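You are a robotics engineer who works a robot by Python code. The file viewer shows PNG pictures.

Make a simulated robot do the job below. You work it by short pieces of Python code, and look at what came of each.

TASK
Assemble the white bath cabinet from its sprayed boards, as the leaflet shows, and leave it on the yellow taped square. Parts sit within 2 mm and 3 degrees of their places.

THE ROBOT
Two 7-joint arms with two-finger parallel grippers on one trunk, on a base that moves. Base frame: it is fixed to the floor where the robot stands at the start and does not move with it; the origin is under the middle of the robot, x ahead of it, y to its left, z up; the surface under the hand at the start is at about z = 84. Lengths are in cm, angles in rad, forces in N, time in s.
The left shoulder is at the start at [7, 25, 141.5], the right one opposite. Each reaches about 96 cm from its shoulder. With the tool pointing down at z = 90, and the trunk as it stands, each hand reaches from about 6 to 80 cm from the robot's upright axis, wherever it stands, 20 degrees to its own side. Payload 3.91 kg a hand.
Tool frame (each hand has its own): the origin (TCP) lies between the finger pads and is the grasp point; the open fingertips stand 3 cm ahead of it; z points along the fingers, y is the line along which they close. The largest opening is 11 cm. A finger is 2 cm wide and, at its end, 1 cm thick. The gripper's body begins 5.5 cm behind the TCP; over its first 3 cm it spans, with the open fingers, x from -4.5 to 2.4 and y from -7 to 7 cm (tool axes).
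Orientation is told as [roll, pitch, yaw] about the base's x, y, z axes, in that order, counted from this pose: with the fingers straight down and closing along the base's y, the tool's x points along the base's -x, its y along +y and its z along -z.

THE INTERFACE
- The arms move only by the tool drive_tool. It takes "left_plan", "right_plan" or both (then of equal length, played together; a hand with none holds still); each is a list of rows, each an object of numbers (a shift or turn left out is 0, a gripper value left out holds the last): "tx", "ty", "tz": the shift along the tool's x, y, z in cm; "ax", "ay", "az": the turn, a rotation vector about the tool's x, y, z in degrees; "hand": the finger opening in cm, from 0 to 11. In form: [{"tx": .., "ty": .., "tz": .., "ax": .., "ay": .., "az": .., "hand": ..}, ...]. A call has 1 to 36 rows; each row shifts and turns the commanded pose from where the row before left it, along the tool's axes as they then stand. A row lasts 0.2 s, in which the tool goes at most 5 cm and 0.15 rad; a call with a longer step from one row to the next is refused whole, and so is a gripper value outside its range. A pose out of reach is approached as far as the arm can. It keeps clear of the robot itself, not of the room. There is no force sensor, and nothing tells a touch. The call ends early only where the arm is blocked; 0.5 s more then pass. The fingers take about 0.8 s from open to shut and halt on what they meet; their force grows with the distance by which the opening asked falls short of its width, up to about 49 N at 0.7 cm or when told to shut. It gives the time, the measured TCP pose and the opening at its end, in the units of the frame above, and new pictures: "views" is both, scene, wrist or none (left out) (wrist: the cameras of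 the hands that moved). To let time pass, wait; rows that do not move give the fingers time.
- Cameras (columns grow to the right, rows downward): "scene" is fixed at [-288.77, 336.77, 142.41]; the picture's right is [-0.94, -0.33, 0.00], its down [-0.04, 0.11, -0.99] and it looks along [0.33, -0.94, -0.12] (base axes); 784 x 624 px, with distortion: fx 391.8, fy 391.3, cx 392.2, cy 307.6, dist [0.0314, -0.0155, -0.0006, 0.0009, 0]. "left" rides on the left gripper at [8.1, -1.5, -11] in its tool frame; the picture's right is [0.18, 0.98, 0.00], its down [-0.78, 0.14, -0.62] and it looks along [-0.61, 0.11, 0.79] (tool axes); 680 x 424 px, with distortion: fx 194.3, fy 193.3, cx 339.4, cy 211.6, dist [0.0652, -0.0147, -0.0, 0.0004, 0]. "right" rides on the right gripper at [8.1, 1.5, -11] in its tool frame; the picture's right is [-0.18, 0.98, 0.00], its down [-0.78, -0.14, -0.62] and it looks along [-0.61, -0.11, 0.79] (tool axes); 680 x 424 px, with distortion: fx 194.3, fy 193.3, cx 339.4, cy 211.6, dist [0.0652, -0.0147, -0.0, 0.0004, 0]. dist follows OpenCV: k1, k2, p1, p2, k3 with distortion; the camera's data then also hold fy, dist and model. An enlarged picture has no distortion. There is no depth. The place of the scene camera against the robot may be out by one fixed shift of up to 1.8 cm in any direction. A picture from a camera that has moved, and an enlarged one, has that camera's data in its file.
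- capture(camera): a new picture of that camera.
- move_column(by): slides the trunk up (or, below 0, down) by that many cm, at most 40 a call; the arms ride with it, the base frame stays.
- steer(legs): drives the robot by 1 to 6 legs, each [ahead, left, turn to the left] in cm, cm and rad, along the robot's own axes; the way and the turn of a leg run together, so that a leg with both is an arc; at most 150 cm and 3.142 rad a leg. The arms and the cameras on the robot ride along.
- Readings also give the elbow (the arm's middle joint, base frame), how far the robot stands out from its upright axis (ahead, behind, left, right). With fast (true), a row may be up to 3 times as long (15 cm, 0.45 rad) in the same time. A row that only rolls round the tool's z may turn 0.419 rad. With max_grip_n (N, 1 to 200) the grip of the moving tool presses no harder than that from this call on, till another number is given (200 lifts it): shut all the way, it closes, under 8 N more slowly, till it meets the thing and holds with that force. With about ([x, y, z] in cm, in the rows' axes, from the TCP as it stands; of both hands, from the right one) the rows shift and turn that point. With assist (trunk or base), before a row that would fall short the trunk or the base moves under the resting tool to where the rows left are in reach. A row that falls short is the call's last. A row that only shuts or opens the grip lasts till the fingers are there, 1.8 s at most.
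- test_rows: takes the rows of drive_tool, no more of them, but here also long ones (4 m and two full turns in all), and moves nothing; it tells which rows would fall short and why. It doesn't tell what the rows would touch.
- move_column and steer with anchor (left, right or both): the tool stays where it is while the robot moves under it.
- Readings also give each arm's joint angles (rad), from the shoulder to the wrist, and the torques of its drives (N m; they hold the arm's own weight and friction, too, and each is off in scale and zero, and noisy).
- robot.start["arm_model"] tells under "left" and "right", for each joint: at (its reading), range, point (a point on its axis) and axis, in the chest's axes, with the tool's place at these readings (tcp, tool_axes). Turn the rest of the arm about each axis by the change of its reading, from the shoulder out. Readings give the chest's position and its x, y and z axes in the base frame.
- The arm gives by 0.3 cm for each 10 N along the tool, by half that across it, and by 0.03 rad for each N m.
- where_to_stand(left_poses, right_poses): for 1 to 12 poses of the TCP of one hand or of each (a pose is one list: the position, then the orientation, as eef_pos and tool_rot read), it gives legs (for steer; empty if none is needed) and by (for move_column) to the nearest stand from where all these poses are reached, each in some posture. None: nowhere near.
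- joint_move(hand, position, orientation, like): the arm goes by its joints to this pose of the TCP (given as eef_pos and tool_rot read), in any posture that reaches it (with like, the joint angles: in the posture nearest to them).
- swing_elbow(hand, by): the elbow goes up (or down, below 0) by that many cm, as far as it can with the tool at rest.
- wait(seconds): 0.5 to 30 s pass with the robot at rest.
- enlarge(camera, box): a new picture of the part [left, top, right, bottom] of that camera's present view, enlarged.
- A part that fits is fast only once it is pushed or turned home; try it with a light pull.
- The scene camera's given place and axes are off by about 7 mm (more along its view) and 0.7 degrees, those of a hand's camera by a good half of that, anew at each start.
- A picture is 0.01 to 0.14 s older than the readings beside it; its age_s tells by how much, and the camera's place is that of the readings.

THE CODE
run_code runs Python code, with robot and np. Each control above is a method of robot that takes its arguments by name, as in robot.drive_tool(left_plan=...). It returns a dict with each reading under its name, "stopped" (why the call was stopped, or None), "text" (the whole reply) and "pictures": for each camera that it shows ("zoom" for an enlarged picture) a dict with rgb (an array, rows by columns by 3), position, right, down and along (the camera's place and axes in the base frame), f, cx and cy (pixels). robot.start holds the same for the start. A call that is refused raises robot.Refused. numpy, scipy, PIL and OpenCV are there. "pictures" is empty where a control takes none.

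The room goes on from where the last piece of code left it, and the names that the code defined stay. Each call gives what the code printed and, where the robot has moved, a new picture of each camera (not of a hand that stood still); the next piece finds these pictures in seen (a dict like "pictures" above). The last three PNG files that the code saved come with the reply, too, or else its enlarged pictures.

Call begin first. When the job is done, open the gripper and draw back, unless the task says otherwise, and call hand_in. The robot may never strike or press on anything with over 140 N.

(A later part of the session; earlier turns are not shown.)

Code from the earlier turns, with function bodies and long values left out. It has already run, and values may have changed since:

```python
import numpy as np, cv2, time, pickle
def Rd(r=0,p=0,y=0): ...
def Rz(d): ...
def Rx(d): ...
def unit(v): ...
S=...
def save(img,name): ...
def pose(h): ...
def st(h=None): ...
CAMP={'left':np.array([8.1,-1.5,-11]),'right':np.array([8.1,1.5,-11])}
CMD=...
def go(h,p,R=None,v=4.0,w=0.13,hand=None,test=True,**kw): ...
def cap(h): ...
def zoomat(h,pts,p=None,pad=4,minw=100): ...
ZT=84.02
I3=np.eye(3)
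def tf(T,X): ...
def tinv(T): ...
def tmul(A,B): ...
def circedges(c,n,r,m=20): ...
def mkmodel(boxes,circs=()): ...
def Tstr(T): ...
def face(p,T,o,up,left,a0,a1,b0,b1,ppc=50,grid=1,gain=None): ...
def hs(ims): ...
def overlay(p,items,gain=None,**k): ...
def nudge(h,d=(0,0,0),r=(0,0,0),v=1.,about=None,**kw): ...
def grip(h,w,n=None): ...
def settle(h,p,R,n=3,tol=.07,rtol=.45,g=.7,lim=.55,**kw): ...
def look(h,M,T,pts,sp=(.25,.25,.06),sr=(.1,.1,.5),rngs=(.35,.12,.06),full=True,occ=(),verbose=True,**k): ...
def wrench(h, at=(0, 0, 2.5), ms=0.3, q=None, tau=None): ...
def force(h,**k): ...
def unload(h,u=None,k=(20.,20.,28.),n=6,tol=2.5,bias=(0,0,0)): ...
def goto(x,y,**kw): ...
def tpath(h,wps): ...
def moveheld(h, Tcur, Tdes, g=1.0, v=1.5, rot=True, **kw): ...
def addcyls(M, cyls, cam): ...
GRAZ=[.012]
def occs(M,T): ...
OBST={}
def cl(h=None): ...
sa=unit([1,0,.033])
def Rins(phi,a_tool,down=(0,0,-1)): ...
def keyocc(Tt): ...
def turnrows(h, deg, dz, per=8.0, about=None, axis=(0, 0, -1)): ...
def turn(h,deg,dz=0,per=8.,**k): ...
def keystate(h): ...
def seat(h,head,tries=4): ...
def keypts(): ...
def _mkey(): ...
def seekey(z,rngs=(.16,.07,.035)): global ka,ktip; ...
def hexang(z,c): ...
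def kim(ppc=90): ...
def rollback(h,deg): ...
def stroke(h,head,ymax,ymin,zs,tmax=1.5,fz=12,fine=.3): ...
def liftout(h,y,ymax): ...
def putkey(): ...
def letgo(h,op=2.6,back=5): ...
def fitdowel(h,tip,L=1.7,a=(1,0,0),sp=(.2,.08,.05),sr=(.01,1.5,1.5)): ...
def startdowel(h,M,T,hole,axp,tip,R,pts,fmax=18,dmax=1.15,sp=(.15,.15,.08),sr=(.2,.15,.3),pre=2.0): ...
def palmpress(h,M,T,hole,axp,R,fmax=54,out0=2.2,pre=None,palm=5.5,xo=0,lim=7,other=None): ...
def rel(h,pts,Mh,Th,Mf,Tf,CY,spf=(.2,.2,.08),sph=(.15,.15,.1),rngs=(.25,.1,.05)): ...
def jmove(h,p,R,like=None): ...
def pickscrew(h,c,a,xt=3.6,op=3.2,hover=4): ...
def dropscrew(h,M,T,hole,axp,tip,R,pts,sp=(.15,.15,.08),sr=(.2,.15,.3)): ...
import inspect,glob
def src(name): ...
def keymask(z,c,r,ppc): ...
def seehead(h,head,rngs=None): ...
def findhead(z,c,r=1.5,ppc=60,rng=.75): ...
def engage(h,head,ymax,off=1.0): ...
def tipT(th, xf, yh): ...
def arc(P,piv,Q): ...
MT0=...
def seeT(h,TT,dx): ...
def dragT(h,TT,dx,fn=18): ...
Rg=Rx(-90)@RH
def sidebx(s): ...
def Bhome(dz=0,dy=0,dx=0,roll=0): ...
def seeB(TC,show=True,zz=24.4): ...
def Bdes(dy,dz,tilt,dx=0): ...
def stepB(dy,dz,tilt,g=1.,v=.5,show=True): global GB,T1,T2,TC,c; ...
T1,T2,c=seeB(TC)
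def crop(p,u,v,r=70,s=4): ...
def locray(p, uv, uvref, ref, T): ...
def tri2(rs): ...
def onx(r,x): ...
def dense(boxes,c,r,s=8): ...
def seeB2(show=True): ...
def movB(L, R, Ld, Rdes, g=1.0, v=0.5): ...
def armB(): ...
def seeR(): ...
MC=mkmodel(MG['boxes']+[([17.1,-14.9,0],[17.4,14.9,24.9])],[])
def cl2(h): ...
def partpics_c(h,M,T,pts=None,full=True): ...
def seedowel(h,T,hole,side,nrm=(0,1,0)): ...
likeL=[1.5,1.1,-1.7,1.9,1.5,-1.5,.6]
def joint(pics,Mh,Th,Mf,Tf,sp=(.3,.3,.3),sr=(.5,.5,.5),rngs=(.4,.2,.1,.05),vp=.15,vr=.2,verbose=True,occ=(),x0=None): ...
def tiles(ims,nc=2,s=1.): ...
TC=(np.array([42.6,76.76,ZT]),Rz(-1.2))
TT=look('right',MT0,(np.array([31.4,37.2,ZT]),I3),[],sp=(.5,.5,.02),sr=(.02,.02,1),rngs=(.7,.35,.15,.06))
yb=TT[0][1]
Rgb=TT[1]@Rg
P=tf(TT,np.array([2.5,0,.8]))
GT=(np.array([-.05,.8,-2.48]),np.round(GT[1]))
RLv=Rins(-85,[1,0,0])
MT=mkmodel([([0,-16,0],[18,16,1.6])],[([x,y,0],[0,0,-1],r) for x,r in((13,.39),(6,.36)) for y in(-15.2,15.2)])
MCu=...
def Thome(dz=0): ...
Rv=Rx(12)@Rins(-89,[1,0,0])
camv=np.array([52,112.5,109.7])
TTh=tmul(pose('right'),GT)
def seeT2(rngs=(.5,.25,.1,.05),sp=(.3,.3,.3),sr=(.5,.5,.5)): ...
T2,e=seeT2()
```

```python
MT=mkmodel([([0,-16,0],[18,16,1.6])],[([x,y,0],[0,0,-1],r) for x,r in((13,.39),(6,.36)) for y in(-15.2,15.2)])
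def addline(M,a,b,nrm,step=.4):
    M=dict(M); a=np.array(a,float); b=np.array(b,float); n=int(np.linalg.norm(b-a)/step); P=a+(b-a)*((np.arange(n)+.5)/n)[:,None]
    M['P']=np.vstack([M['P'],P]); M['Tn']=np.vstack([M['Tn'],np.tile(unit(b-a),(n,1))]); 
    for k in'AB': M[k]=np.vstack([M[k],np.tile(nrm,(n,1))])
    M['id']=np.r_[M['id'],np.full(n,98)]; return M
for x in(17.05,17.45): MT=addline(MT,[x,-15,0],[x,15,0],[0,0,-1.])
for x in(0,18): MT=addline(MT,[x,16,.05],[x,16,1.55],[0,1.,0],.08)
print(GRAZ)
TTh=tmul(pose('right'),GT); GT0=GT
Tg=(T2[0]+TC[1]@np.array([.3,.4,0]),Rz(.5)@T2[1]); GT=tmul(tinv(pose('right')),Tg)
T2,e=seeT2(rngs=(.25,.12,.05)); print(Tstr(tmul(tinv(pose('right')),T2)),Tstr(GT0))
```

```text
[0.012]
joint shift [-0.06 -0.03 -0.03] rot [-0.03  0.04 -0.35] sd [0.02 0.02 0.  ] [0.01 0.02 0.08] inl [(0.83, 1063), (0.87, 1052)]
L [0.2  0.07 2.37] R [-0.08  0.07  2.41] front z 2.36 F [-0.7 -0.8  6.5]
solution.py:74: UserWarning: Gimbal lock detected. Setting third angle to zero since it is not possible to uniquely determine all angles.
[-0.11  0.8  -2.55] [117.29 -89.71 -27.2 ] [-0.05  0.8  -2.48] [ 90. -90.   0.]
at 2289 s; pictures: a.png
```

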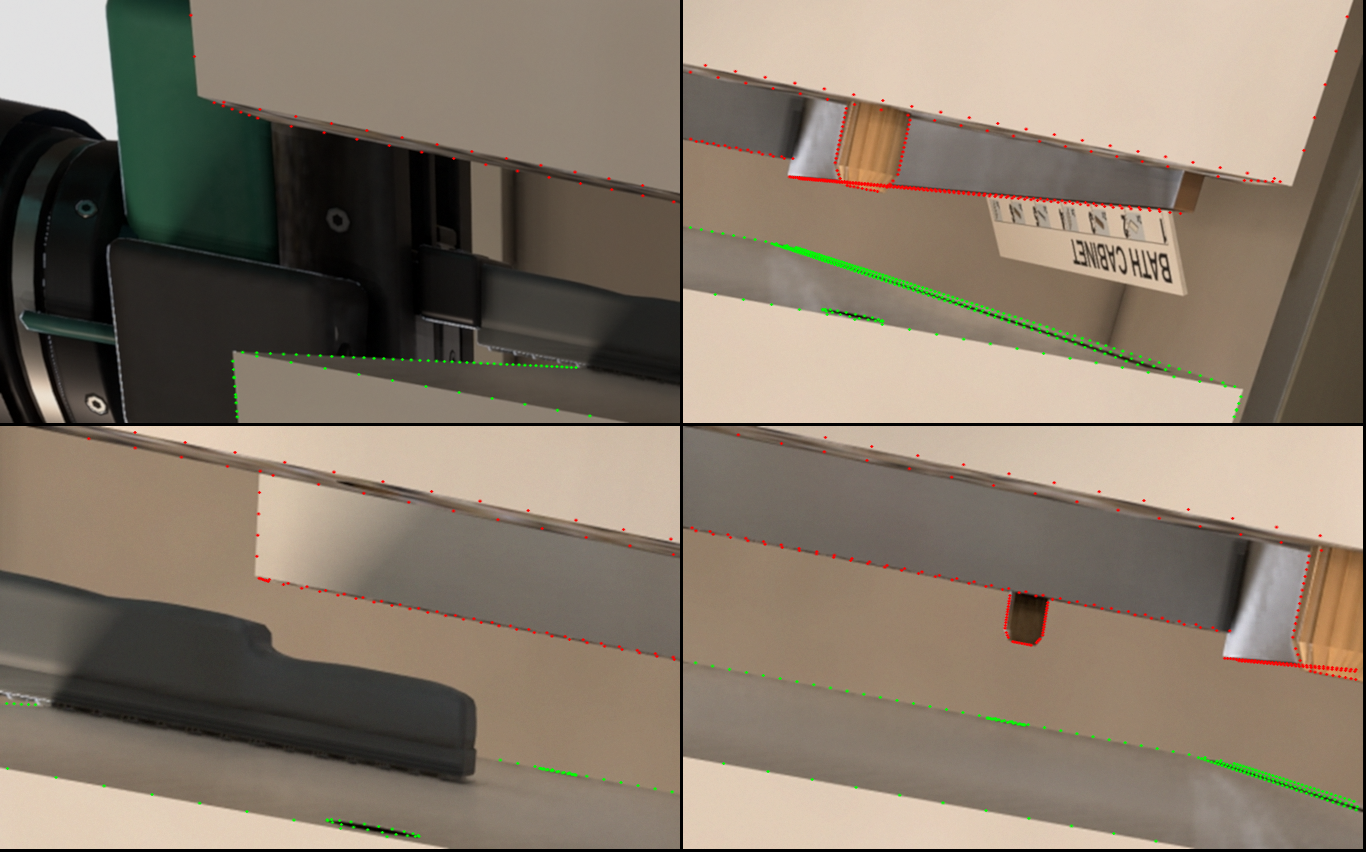

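```python
GT=tmul(tinv(pose('right')),T2)
moveheld('right',T2,Thome(1.3),v=.7); T2,e=seeT2(rngs=(.2,.1,.05),sp=(.12,.12,.12),sr=(.2,.2,.2)); pp1=seeT2.pp
Rb=Rx(25)@Rins(-95,[1,0,0]); camb=np.array([63.5,110,113.5]); Pb=camb-Rb@CAMP['left']; print(Pb,tpath('left',[(CMD['left'][0]+[0,3,3],Rv),(Pb,Rb)]))
go('left',CMD['left'][0]+[0,3,3],Rv,v=2); go('left',Pb,Rb,v=2); cl()
def picsB():
    pp=[cap('left')]+[zoomat('left',tf(TC,np.array(P)),minw=w) for P,w in(([[18,16,25.2]],80),([[18,-15,25.2]],50))]
    for p in pp: p['other']=(pose('right'),S['right_opening'])
    return pp
pp2=picsB()
T2=joint(pp2,MT,T2,MCu,TC,sp=(.1,.05,.05),sr=(.05,.05,.3),rngs=(.2,.1,.05)); e=tf(tinv(TC),tf(T2,np.array([[13,15.2,0],[13,-15.2,0]])))-[[13,15.2,24.4],[13,-15.2,24.4]]; print(e.round(2))
save(tiles([joint.pic(1),joint.pic(2),pp2[1]['rgb'],pp2[2]['rgb']]),'b.png')
```

```text
joint shift [ 0.05 -0.   -0.01] rot [-0.01  0.05 -0.03] sd [0.04 0.02 0.05] [0.18 0.05 0.19] inl [(0.86, 980), (1.0, 168)]
L [-0.06 -0.04  1.26] R [-0.09 -0.04  1.16] front z 1.23 F [-0.9 -1.1  6.5]
[ 64.036  96.527 116.155] every row is in reach
 clear left {'bench': 27.5, 'wall': 27.4, 'tools': 30.6, 'cab': 13.3} arms 28.0
 clear right {'bench': 19.5, 'wall': 59.8, 'tools': 42.1, 'cab': 8.6} arms 28.0
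joint shift [ 0.1  -0.02 -0.02] rot [-0.02  0.04  0.37] sd [0.01 0.02 0.01] [0.03 0.04 0.02] inl [(0.6, 403), (0.95, 671)]
[[-0.05 -0.04  1.23]
 [ 0.11 -0.04  1.14]]
at 2293 s; pictures: scene, right, left, a.png, b.png
```

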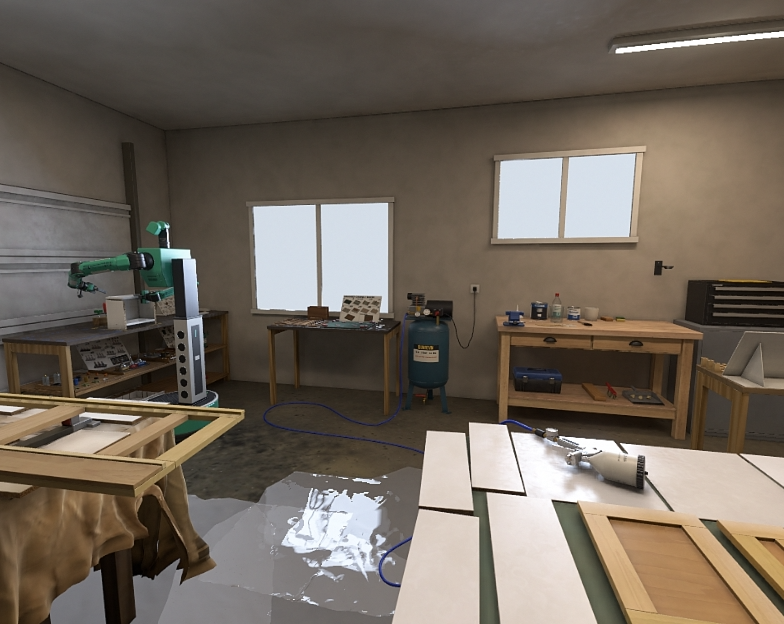

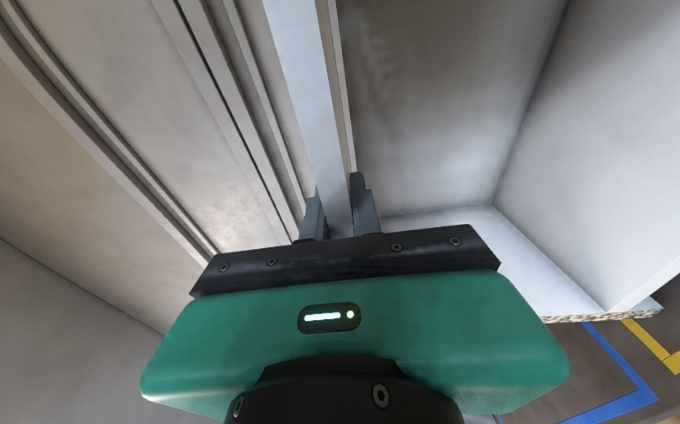

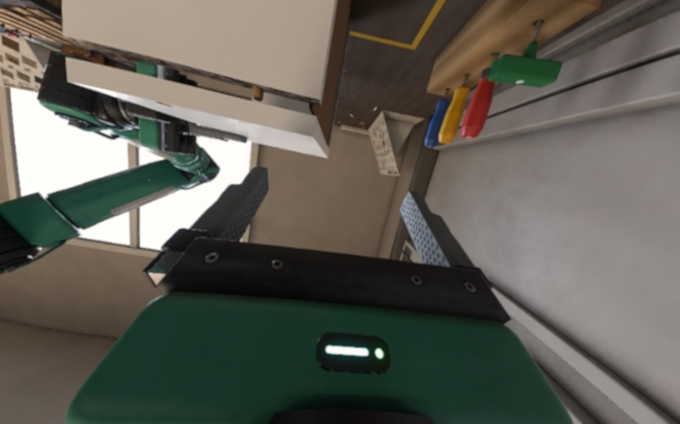

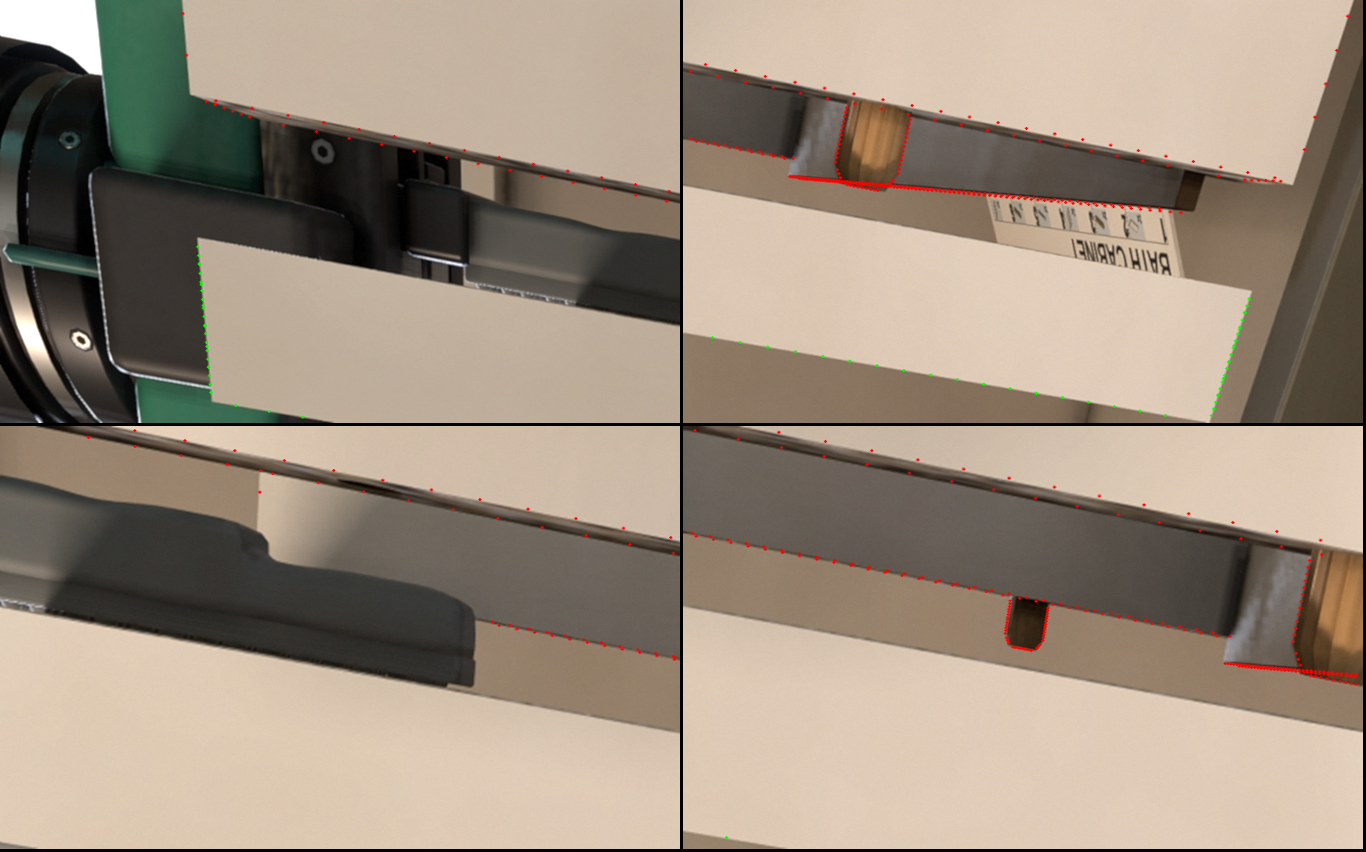

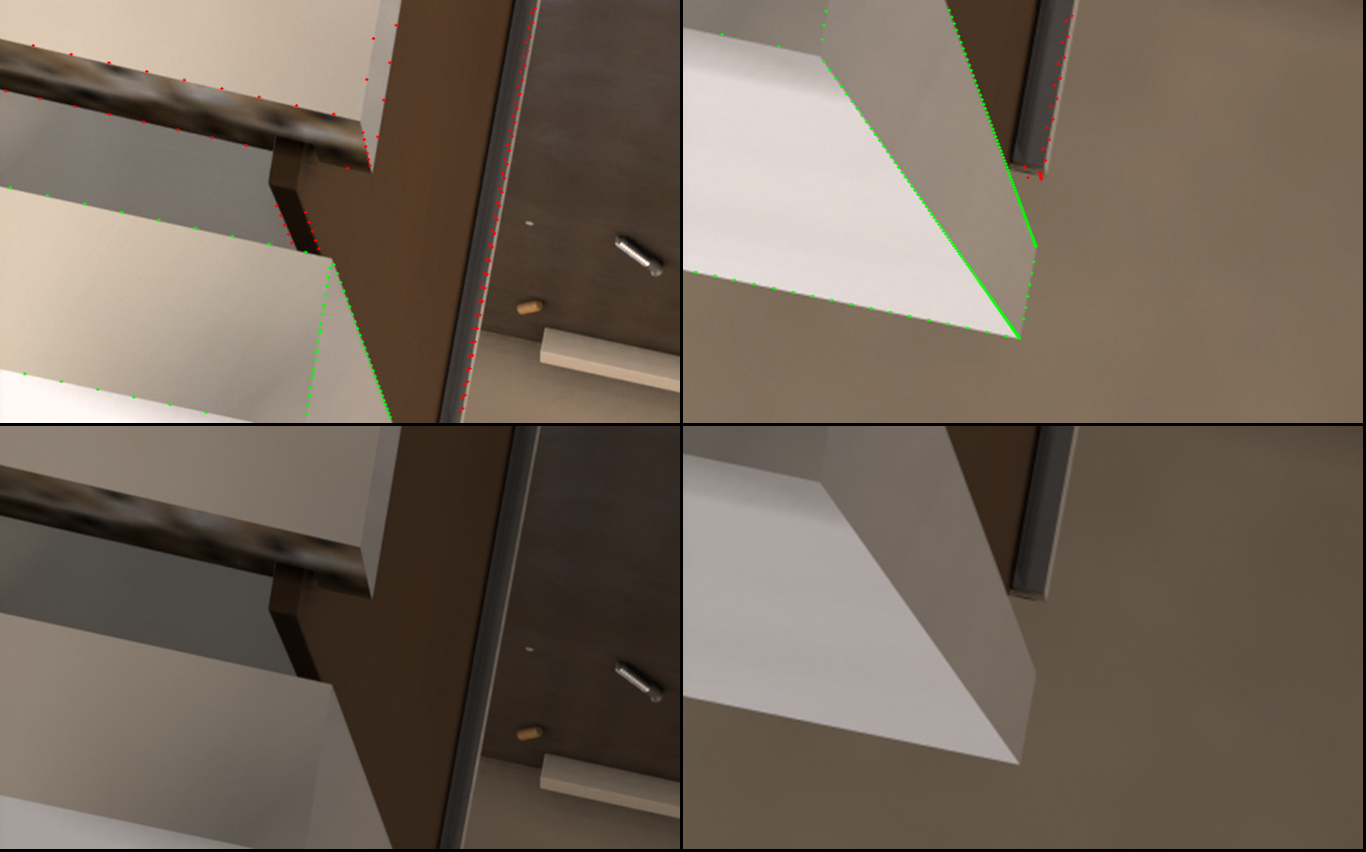

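```python
def ony(r,y): return r[0]+r[1]*(y-r[0][1])/r[1][1]
save(tiles([crop(pp2[1],350,140,45,6),crop(pp2[1],335,262,45,6),crop(pp2[2],355,210,45,6)],3,.8),'b.png')
print(ony(locray(pp2[1],[332,260],[361,122],[18,16,24.4],TC),15.96)-[18,16,24.4], ony(locray(pp2[2],[353,246],[364,177],[18,-16,24.4],TC),-16.04)-[18,-16,24.4])
```

```text
[-0.063 -0.04   1.215] [ 0.027 -0.04   1.182]
at 2293 s; pictures: b.png
```

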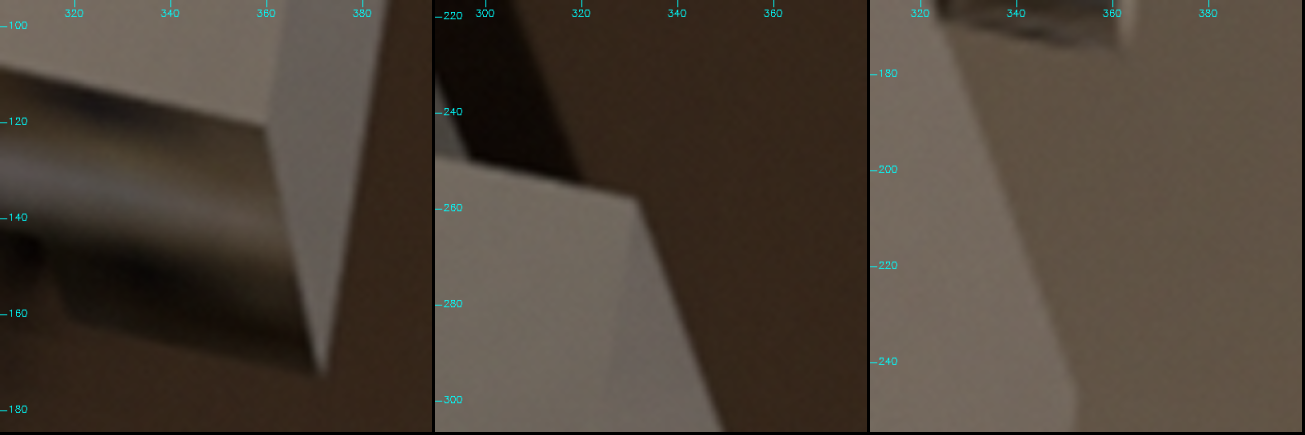

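```python
cT=tf(Thome(1.2),np.array([13,0,0.])); nudge('right',[.02,.03,0],[0,0,-.15],about=cT); at=[0,0,10.5]
F0=force('right',at=at); z0=pose('right')[0][2]; print(F0)
for i in range(10):
    nudge('right',[0,0,-.15]); F,M=wrench('right',at=at); TTh=tmul(pose('right'),GT); e=tf(tinv(TC),tf(TTh,np.array([[13,15.2,0],[13,-15.2,0],[0,0,0]])))-[[13,15.2,24.4],[13,-15.2,24.4],[0,0,24.4]]
    print(F.round(1),M.round(2),'gaps',e[:,2].round(2),S['right_opening'])
    if F[2]<-5: break
pp2=picsB(); save(tiles([p['rgb'] for p in pp2[1:]]),'b.png')
```

```text
[-0.5 -0.1  5.4]
[-0.2  0.1  5.8] [-0.01 -0.   -0.07] gaps [1.12 1.01 1.07] 1.6
[-0.4  0.3  5.7] [-0.01 -0.05 -0.1 ] gaps [0.92 0.81 0.87] 1.6
[-1.4 -0.3  5.1] [ 0.05 -0.33  0.06] gaps [0.87 0.76 0.82] 1.6
[-2.  -0.5  5. ] [ 0.02 -0.22 -0.07] gaps [0.66 0.64 0.65] 1.6
[-0.5  0.2  2.7] [ 0.06 -0.15 -0.05] gaps [0.74 0.66 0.58] 1.6
[ 0.3 -1.   0.7] [0.05 0.03 0.16] gaps [0.68 0.63 0.48] 1.6
[-1.1 -0.  -2.2] [ 0.02 -0.09 -0.01] gaps [0.61 0.56 0.36] 1.6
[-0.   0.6 -3.7] [ 0.02 -0.17 -0.07] gaps [0.48 0.43 0.18] 1.6
[-0.   0.2 -6.2] [ 0.02 -0.36  0.02] gaps [0.61 0.53 0.21] 1.6
at 2298 s; pictures: scene, right, b.png
```

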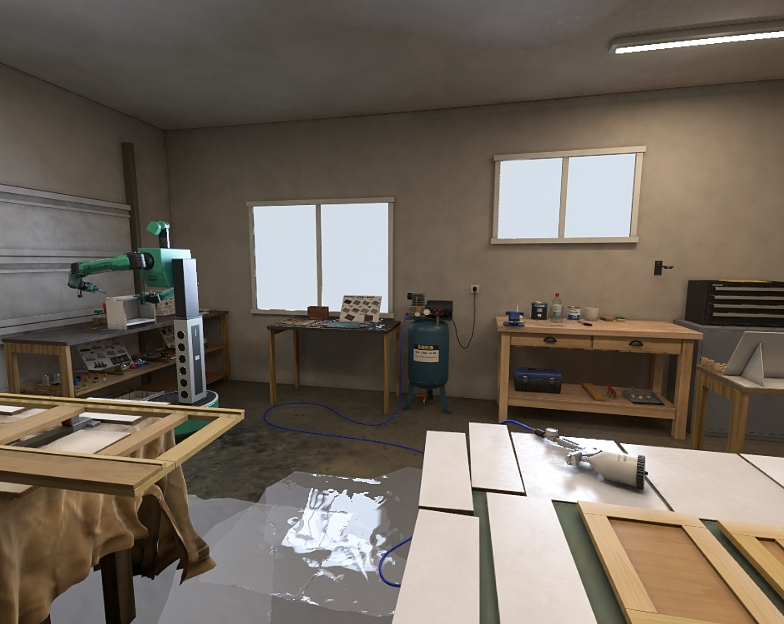

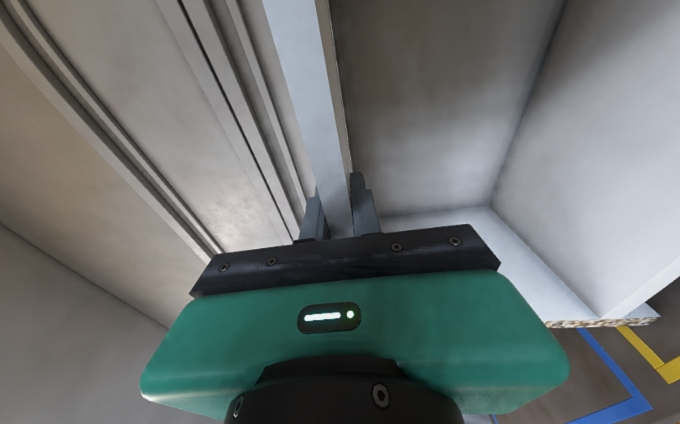

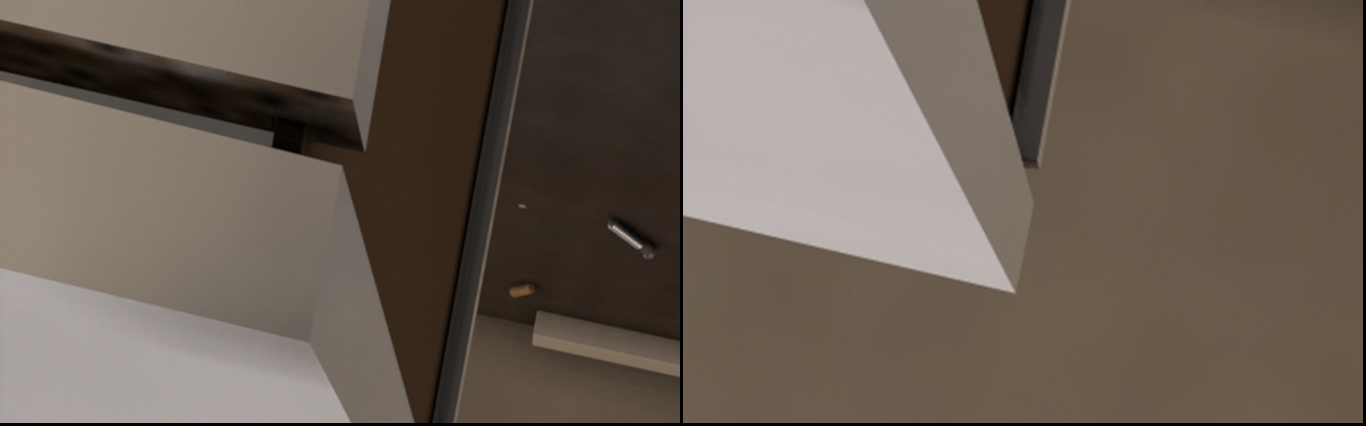

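```python
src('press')
nudge('right',[0,0,.45]); print(force('right',at=at))
go('left',CMD['left'][0]+[0,4,10],Rb,v=3); Pp=tf(Thome(.6),np.array([13,0,1.6]))+[0,0,3]; print(Pp)
Rp=Rd(0,0,-1.2); print(tpath('left',[([58,98,126],Rd(0,0,-70)),(Pp+[0,0,10],Rp),(Pp-[0,0,2],Rp)])); st('left')
```

```text
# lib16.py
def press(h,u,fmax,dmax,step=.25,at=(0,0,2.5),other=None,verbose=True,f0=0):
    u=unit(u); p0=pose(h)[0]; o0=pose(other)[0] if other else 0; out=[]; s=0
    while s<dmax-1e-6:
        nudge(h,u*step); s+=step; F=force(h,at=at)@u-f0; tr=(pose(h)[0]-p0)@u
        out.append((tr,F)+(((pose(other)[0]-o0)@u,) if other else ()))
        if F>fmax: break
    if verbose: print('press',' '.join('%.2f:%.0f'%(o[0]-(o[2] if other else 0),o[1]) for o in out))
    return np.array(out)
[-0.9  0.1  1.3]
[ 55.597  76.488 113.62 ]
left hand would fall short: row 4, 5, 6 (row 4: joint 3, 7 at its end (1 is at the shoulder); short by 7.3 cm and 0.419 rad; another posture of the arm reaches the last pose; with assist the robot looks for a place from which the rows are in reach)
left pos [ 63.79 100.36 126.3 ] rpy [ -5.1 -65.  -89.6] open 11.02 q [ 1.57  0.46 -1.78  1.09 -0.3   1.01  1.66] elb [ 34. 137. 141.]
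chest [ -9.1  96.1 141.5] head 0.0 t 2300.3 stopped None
at 2300 s; pictures: scene, left
```

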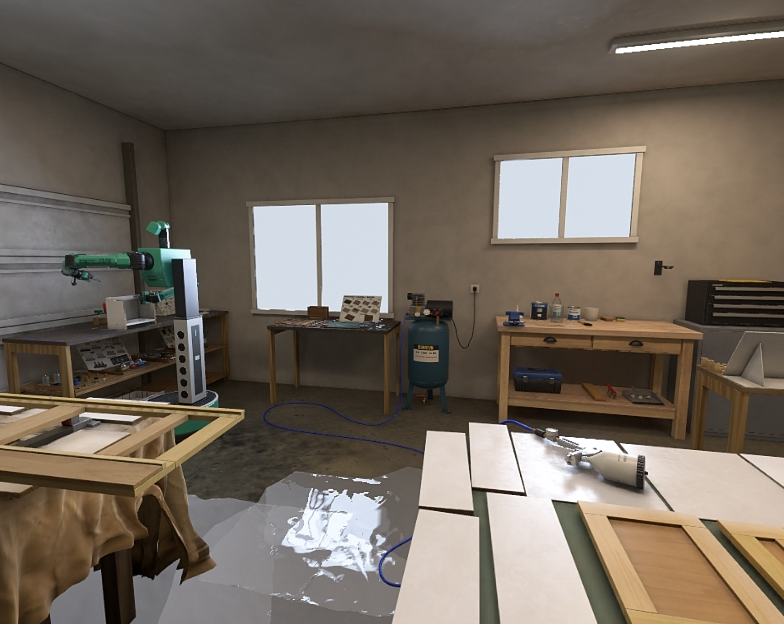

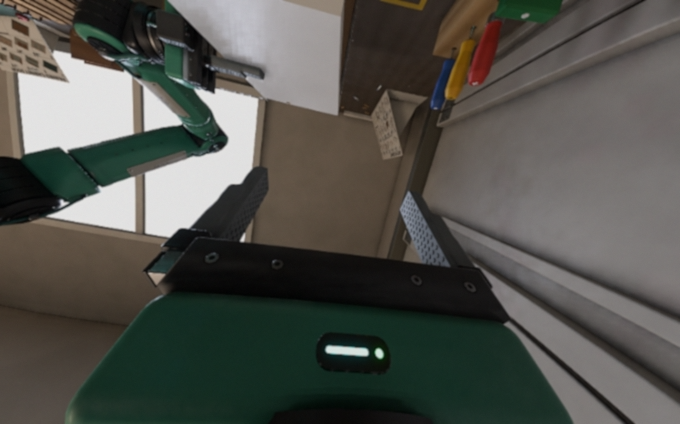

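```python
go('left',[54,122,127],Rins(-50,[1,0,0]),v=3); jmove('left',[52,120,127],Rd(0,0,0),like=likeL); grip('left',7)
print(tpath('left',[([54,98,126],Rp),(Pp+[0,0,8],Rp),(Pp-[0,0,2.5],Rp)])); st('left')
```

```text
every row is in reach
left pos [ 51.95 120.08 126.97] rpy [-0.2  0.1 -0.1] open 6.99 q [ 1.61  0.78 -1.51  1.68  1.61 -1.65  0.9 ] elb [ 27. 148. 143.]
chest [ -9.2  96.  141.6] head 0.0 t 2307.5 stopped None
at 2308 s; pictures: scene, left
```

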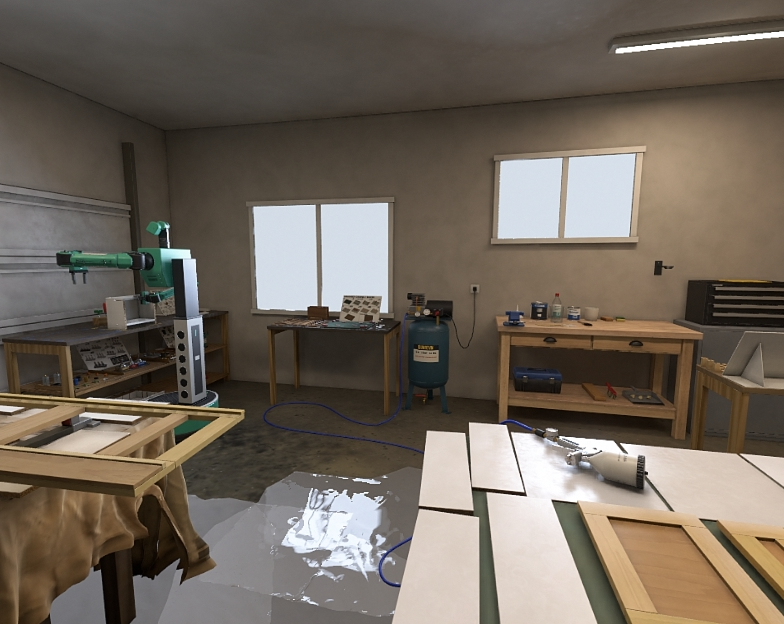

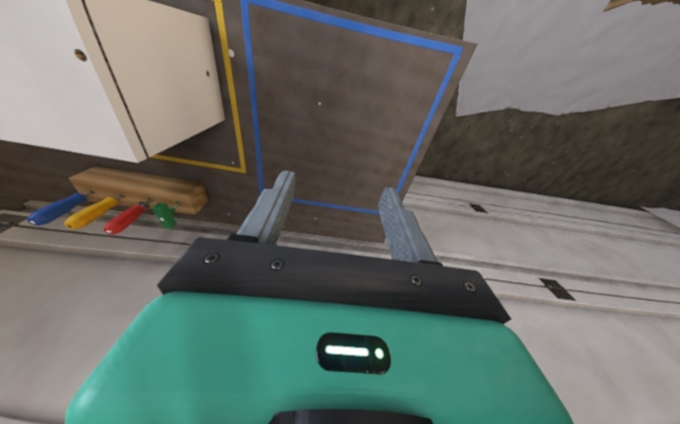

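```python
go('left',[54,98,126],Rp,v=3); go('left',Pp+[0,0,6],Rp,v=3); cl(); settle('left',Pp+[0,0,.6],Rp,n=1,v=1.5); F0=force('left'); print(F0); st()
for i in range(20):
    nudge('left',[0,0,-.25]); F=force('left')-F0; Fr=force('right',at=at)
    TTh=tmul(pose('right'),GT); e=tf(tinv(TC),tf(TTh,np.array([[13,15.2,0],[13,-15.2,0],[0,0,0]])))-[[13,15.2,24.4],[13,-15.2,24.4],[0,0,24.4]]
    print(F.round(0),'tip gap %.2f'%(pose('left')[0][2]-3-ZT-26),'| right',Fr,'gaps',e[:,2].round(2))
    if Fr[2]>4: nudge('right',[0,0,-.15])
    if F[2]<-55 or np.linalg.norm(F[:2])>16: break
nudge('left',[0,0,.25*i+1],v=.7); nudge('left',[0,0,6],v=2); print(force('right',at=at))
```

```text
clear left {'bench': 41.0, 'wall': 38.5, 'tools': 32.0, 'cab': 16.2} arms 14.5
 clear right {'bench': 18.5, 'wall': 59.9, 'tools': 42.0, 'cab': 8.7} arms 14.5
[0.2 0.7 0.2]
left pos [ 55.69  76.42 114.28] rpy [ 0.2  0.3 -1.1] open 6.99 q [ 1.47 -0.3  -1.63  0.73  1.52 -1.48  1.02] elb [ 35. 107. 137.]
right pos [ 45.05  76.63 109.66] rpy [-90.2  -0.   89. ] open 1.6 q [ 0.8   0.83 -1.65  2.08 -0.85 -1.41  0.28] elb [ 18.  43. 121.]
chest [ -9.   96.  141.2] head 0.0 t 2314.1 stopped None
[ 1. -0. -2.] tip gap 0.92 | right [-0.8 -1.1  1.7] gaps [0.55 0.5  0.44]
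[ 0. -1. -1.] tip gap 0.65 | right [ 0.1 -1.7  1.9] gaps [0.54 0.49 0.43]
[-0.  1. -2.] tip gap 0.48 | right [-0.2 -1.5  2.1] gaps [0.55 0.5  0.44]
[ 1.  0. -7.] tip gap 0.47 | right [-0.6 -1.3  2.4] gaps [0.53 0.49 0.45]
[  2.  -1. -13.] tip gap 0.43 | right [-2.2 -1.1  3.1] gaps [0.52 0.48 0.44]
[  2.  -1. -17.] tip gap 0.49 | right [-1.4 -0.7  4.1] gaps [0.46 0.42 0.41]
[  3.  -1. -20.] tip gap 0.29 | right [-1.7 -0.1  2.7] gaps [0.32 0.28 0.27]
[  1.   1. -26.] tip gap 0.11 | right [-3.8 -1.   5.3] gaps [0.21 0.16 0.18]
[  2.  -1. -28.] tip gap 0.13 | right [-4.5 -0.   4.5] gaps [0.06 0.04 0.03]
[ -0.  -2. -32.] tip gap 0.02 | right [-5.2 -0.   3.9] gaps [0.06 0.04 0.  ]
[  2.  -2. -35.] tip gap -0.02 | right [-4.3  0.3  4. ] gaps [ 0.03  0.01 -0.  ]
[  2.  -3. -40.] tip gap -0.12 | right [-4.6  0.   4.1] gaps [ 0.02  0.   -0.01]
[  1.  -3. -44.] tip gap -0.12 | right [-5.2  0.   1.7] gaps [ 0.01 -0.01 -0.02]
[  1.  -4. -51.] tip gap -0.12 | right [-6.2  0.3  2.9] gaps [ 0.01 -0.01 -0.02]
[ -1.  -1. -55.] tip gap -0.12 | right [-5.6 -0.3  2.7] gaps [ 0.01 -0.01 -0.02]
[  2.  -3. -62.] tip gap -0.12 | right [-6.7  0.1  3. ] gaps [ 0.01 -0.01 -0.02]
[-0.3 -1.6 -2.8]
at 2326 s; pictures: scene, right, left
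```

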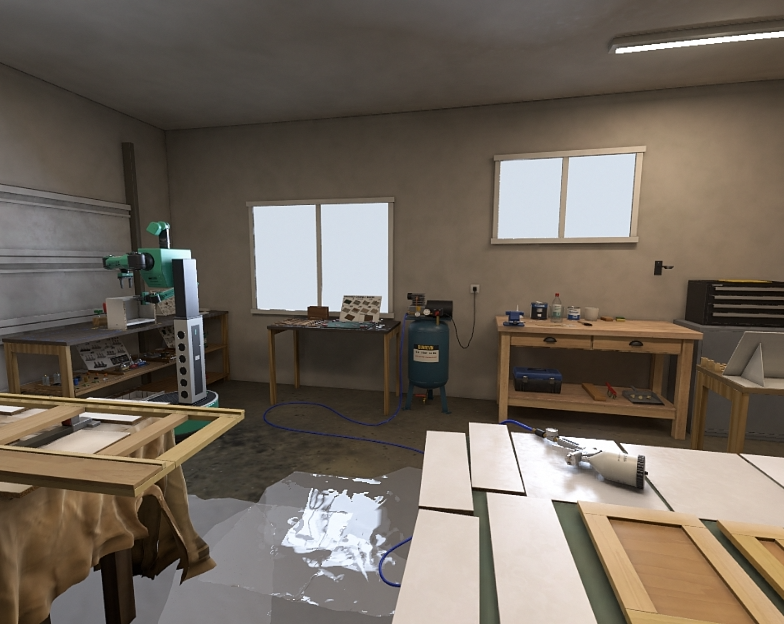

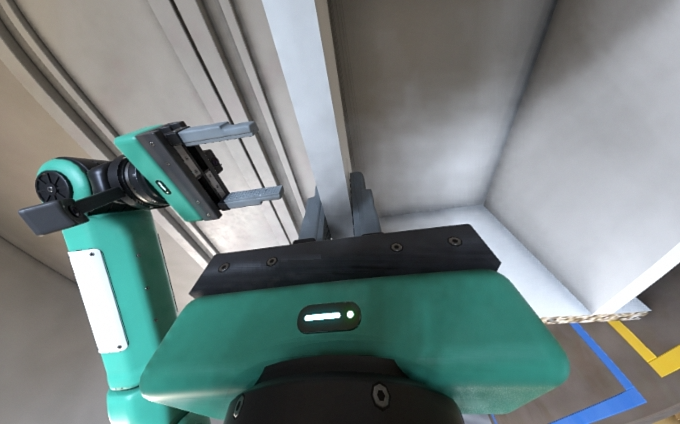

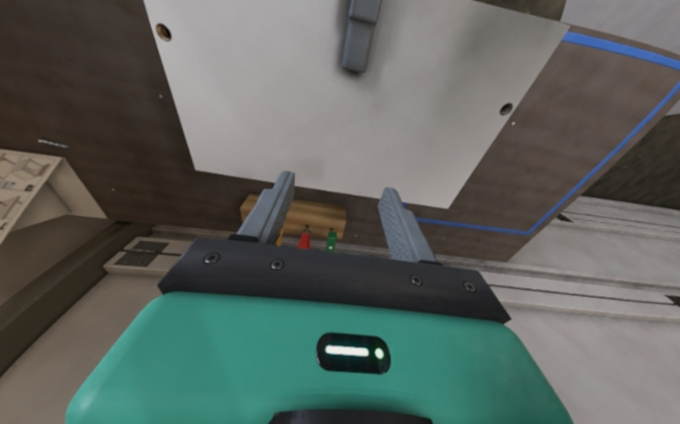

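```python
unload('right'); letgo('right',op=3.2,back=9)
MC=mkmodel([([0,14.4,0],[18,16,24.4]),([0,-16,0],[18,-14.4,24.4]),([17.1,-14.9,0],[17.4,14.9,24.9]),([0,-14.4,3],[16.8,14.4,4.6]),([0,-16,24.4],[18,16,26])],[([6,s*15.2,26],[0,0,1],.53) for s in(1,-1)]); OBST['cab']=occs(MC,TC)
TC=look('left',MC,TC,[np.array([[6,s*15.2,26]]) for s in(1,-1)],sp=(.3,.3,.1),sr=(.1,.1,.5),occ=()); print(Tstr(TC))
save(tiles([overlay(p,[(MC,TC)]) for p in look.pp[1:]]),'a.png')
go('left',[40,118,130],Rd(0,0,0),v=4)
go('right',[34,60,114],Rg,v=3); go('right',[36,50,120],Rd(0,0,60),v=3); go('right',[36,50,120],Rd(0,0,-30),v=3); st(); cl()
goto(3,58); cl()
go('right',[66,16,106],Rd(0,0,-90),v=4); cl('right'); st('right')
```

```text
fit shift [-0.07  0.01 -0.02] rot [ 0.02 -0.04  0.13] sd [0.017 0.006 0.007] [0.08 0.07 0.02] n 281 med 0.019 inl 0.94 
[42.53 76.75 83.99] [ 0.02 -0.04 -1.07]
left pos [ 39.87 117.9  129.97] rpy [ 0.3  0.3 -0.1] open 6.99 q [ 1.65  0.9  -1.46  2.07  1.7  -1.7   1.18] elb [ 24. 151. 144.]
right pos [ 35.88  49.96 120.02] rpy [ -0.    0.1 -30.4] open 3.19 q [ 1.06  1.46 -1.1   2.05  1.5  -1.56  1.1 ] elb [  3.  31. 140.]
chest [ -9.3  96.  142. ] head 0.0 t 2341.2 stopped None
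 clear left {'bench': 51.7, 'wall': 54.4, 'tools': 62.0, 'cab': 31.9} arms 37.0
 clear right {'bench': 41.7, 'wall': 56.8, 'tools': 46.9, 'cab': 17.3} arms 37.0
base [ 3.267 58.075 -0.003] None
 clear left {'bench': 51.8, 'wall': 40.8, 'tools': 41.4, 'cab': 25.8} arms 37.0
 clear right {'bench': 41.7, 'wall': 25.8, 'tools': 54.5, 'cab': 45.4} arms 37.0
 clear right {'bench': 27.8, 'wall': 26.0, 'tools': 36.7, 'cab': 35.5} arms 37.0
right pos [ 66.3   15.63 106.24] rpy [  0.1  -0.1 -90.1] open 3.19 q [ 1.    0.96 -1.16  1.46  1.26 -1.47  2.02] elb [ 32.   2. 130.]
chest [  4.4  58.2 142.1] head -0.2 t 2347.1 stopped None
at 2347 s; pictures: scene, right, left, a.png
```

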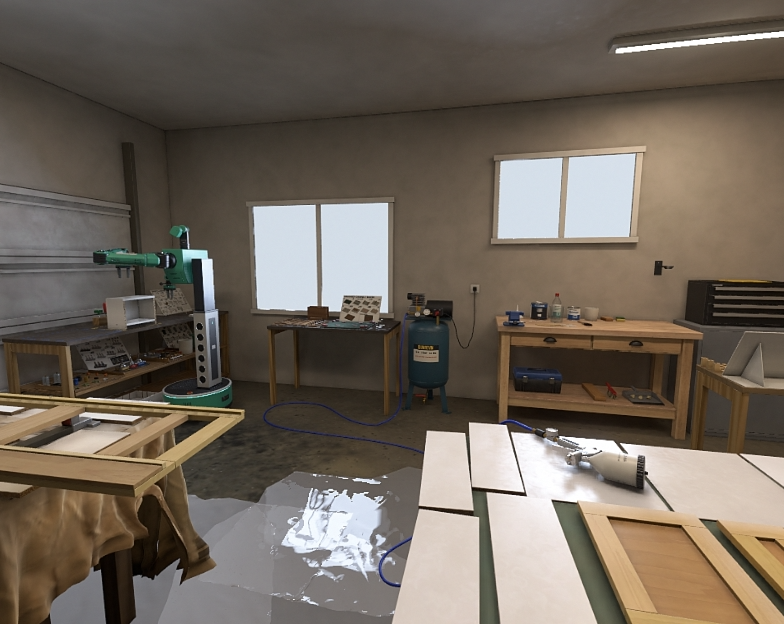

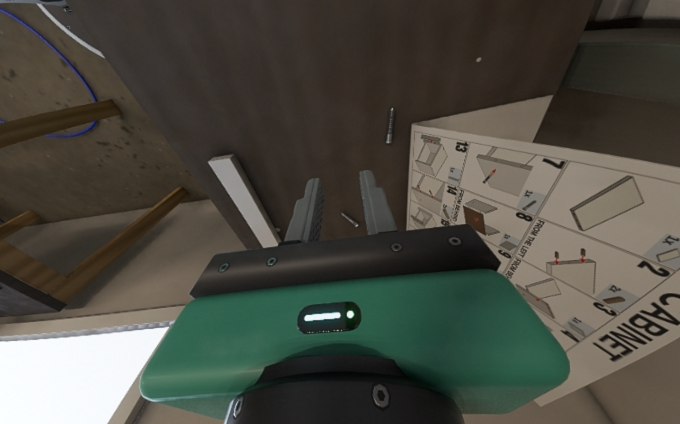

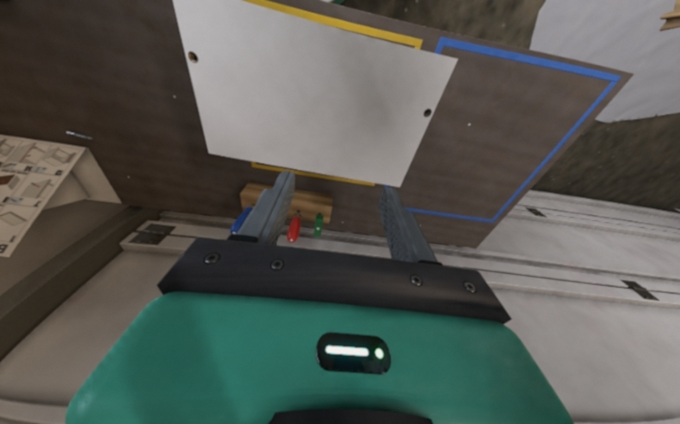

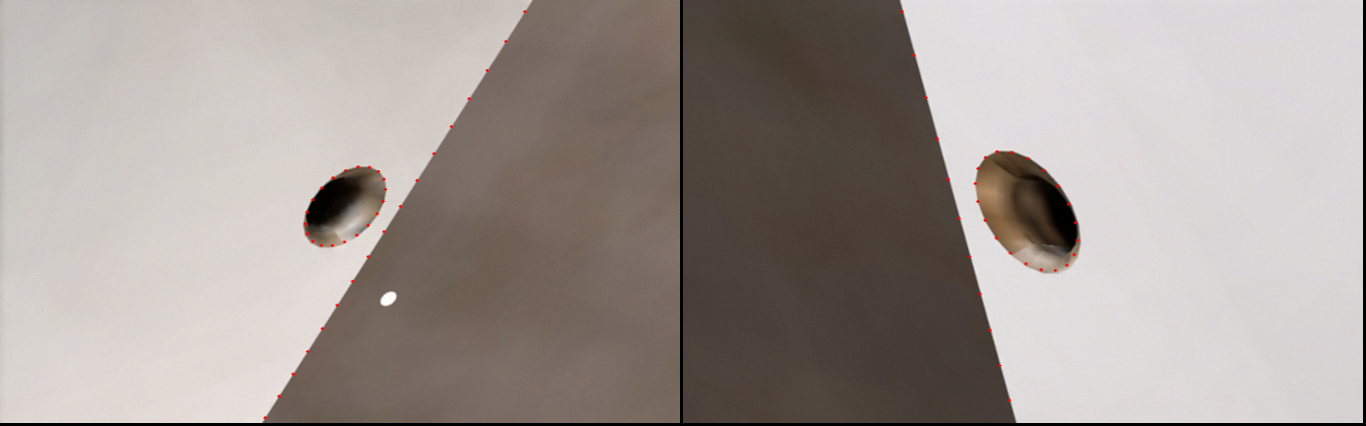

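```python
pickscrew('right',[73.9,14.15],[.12,.99],op=2.8); nudge('right',[-4,2,10],v=2); save(pickscrew.im,'a.png'); stip=pickscrew.tip.copy(); print(stip, sa if 'sa' in globals() else None); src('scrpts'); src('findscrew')
```

```text
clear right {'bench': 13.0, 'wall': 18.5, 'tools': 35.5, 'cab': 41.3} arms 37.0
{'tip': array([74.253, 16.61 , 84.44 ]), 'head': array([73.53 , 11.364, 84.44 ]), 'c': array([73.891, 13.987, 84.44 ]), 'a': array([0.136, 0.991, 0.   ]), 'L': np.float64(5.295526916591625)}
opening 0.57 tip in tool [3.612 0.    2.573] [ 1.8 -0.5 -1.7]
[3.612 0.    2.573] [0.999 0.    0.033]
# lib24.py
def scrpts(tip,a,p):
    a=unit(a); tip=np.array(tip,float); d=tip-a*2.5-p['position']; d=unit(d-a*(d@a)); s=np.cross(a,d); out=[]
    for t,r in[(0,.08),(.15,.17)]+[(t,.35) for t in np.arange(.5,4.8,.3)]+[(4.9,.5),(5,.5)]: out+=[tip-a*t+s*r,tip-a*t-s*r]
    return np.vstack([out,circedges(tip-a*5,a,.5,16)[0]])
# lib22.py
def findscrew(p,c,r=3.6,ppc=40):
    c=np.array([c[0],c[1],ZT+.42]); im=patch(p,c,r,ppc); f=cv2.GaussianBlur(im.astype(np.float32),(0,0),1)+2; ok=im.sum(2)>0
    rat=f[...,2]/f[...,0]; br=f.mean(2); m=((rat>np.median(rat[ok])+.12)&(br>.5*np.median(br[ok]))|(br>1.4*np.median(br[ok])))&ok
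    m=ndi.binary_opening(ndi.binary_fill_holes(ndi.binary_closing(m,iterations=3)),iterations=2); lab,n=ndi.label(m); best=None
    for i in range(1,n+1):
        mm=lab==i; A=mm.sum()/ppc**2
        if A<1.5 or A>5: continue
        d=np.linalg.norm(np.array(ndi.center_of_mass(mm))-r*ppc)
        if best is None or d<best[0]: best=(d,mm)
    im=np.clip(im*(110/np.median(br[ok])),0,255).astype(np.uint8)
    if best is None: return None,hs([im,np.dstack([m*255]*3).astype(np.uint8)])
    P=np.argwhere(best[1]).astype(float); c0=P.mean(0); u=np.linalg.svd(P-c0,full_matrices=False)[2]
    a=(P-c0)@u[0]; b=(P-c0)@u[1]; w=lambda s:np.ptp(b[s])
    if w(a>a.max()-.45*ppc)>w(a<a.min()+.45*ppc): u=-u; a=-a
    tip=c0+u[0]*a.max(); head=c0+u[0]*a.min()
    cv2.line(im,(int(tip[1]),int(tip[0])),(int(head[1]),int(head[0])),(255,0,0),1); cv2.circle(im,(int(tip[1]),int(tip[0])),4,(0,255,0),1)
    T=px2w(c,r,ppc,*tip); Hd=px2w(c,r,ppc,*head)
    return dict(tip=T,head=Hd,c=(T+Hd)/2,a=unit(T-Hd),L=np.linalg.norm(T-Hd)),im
at 2356 s; pictures: scene, right, a.png
```

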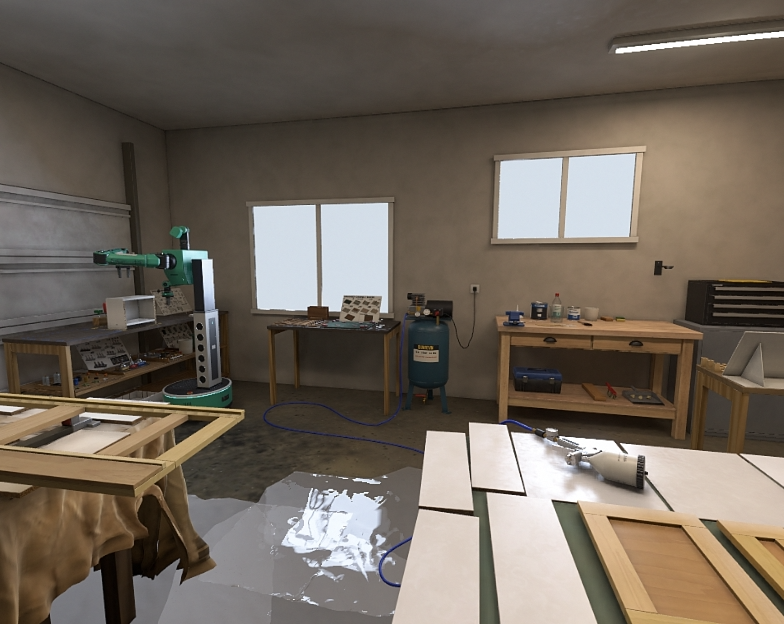

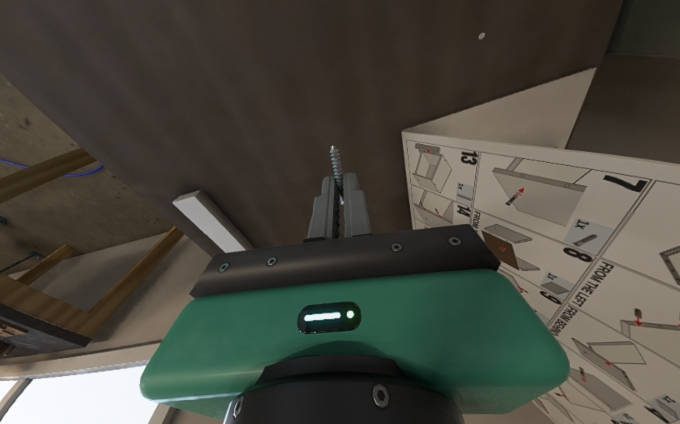

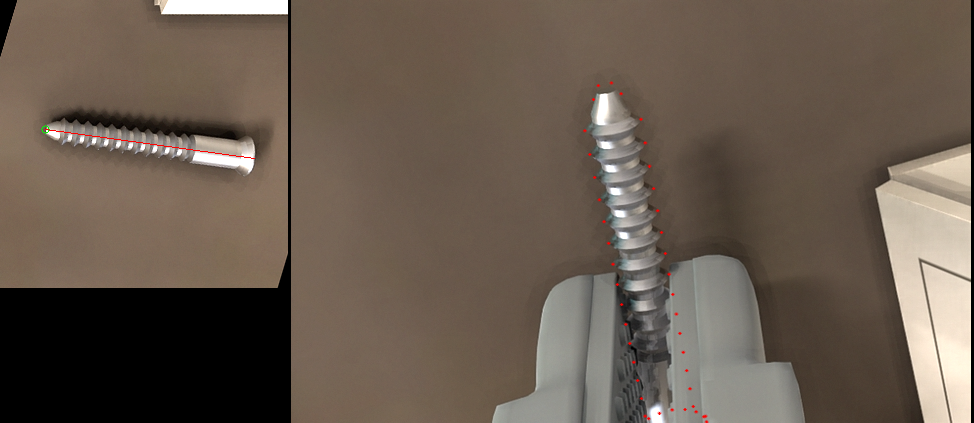

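```python
stip=np.array([3.52,0,2.6]); go('right',[48,28,122],Rd(0,0,0),v=4); goto(-8,100); cl()
sl=np.array([6,15.2,26.]); sr_=np.array([6,-15.2,26.])
Rs=Rins(12,[1,0,.03]); Ps=tf(TC,sl)+[0,0,2.5]-Rs@stip; print(Ps); st()
print(tpath('right',[([36,80,124],Rins(10,[1,0,-.5])),(Ps+[-3,0,4],Rs),(Ps,Rs),(Ps-[0,0,4.5],Rs)]))
go('right',[36,80,124],Rins(10,[1,0,-.5]),v=3); go('right',Ps+[-3,0,4],Rs,v=3); go('right',Ps,Rs,v=2); cl('right'); st('right')
pts_=[np.array([[0,16,26],[0,13,23]]),np.array([[17,14.4,24.4],[17,14.4,21]])]
T1=look('right',MC,TC,pts_,rngs=(.5,.25,.1,.06),sp=(.25,.25,.15),sr=(.2,.2,.4)); print(Tstr(T1))
save(tiles([overlay(p,[(MC,T1)]) for p in look.pp]),'a.png')
```

```text
base [-7.966 99.12  -0.005] None
 clear left {'bench': 51.8, 'wall': 51.9, 'tools': 62.1, 'cab': 33.7} arms 37.0
 clear right {'bench': 43.8, 'wall': 57.4, 'tools': 49.0, 'cab': 18.1} arms 37.0
[ 46.36   91.312 116.1  ]
left pos [ 42.01 120.7  129.99] rpy [ 0.3  0.3 -0.5] open 6.99 q [ 1.65  0.9  -1.46  2.07  1.7  -1.71  1.18] elb [ 26. 154. 144.]
right pos [ 36.84  68.73 122.18] rpy [ 0.  -0.1 -0.1] open 0.57 q [ 1.17  1.15 -1.12  2.24  1.49 -1.74  1.04] elb [ 16.  39. 135.]
chest [ -7.   99.1 141.7] head -0.3 t 2362.4 stopped None
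right hand would fall short: row 2, 3, 4, 5, 6 (row 2: joint 4 at its end (1 is at the shoulder); short by 2.8 cm and 0.506 rad; another posture of the arm reaches the last pose; with assist the robot looks for a place from which the rows are in reach)
right hand would fall short: row 5, 6, 7, 8, 9, 10, 11, 12, 13, 14, 15, 16 (row 5: joint 4 at its end (1 is at the shoulder); short by 0.7 cm and 0.122 rad; another posture of the arm reaches the last pose; with assist the robot looks for a place from which the rows are in reach)
Traceback (most recent call last):
  File "code190", line 5, in <module>
    go('right',[36,80,124],Rins(10,[1,0,-.5]),v=3); go('right',Ps+[-3,0,4],Rs,v=3); go('right',Ps,Rs,v=2); cl('right'); st('right')
    ~~^^^^^^^^^^^^^^^^^^^^^^^^^^^^^^^^^^^^^^^^^^^^
Stop: reach
at 2362 s; pictures: scene, right, left
```

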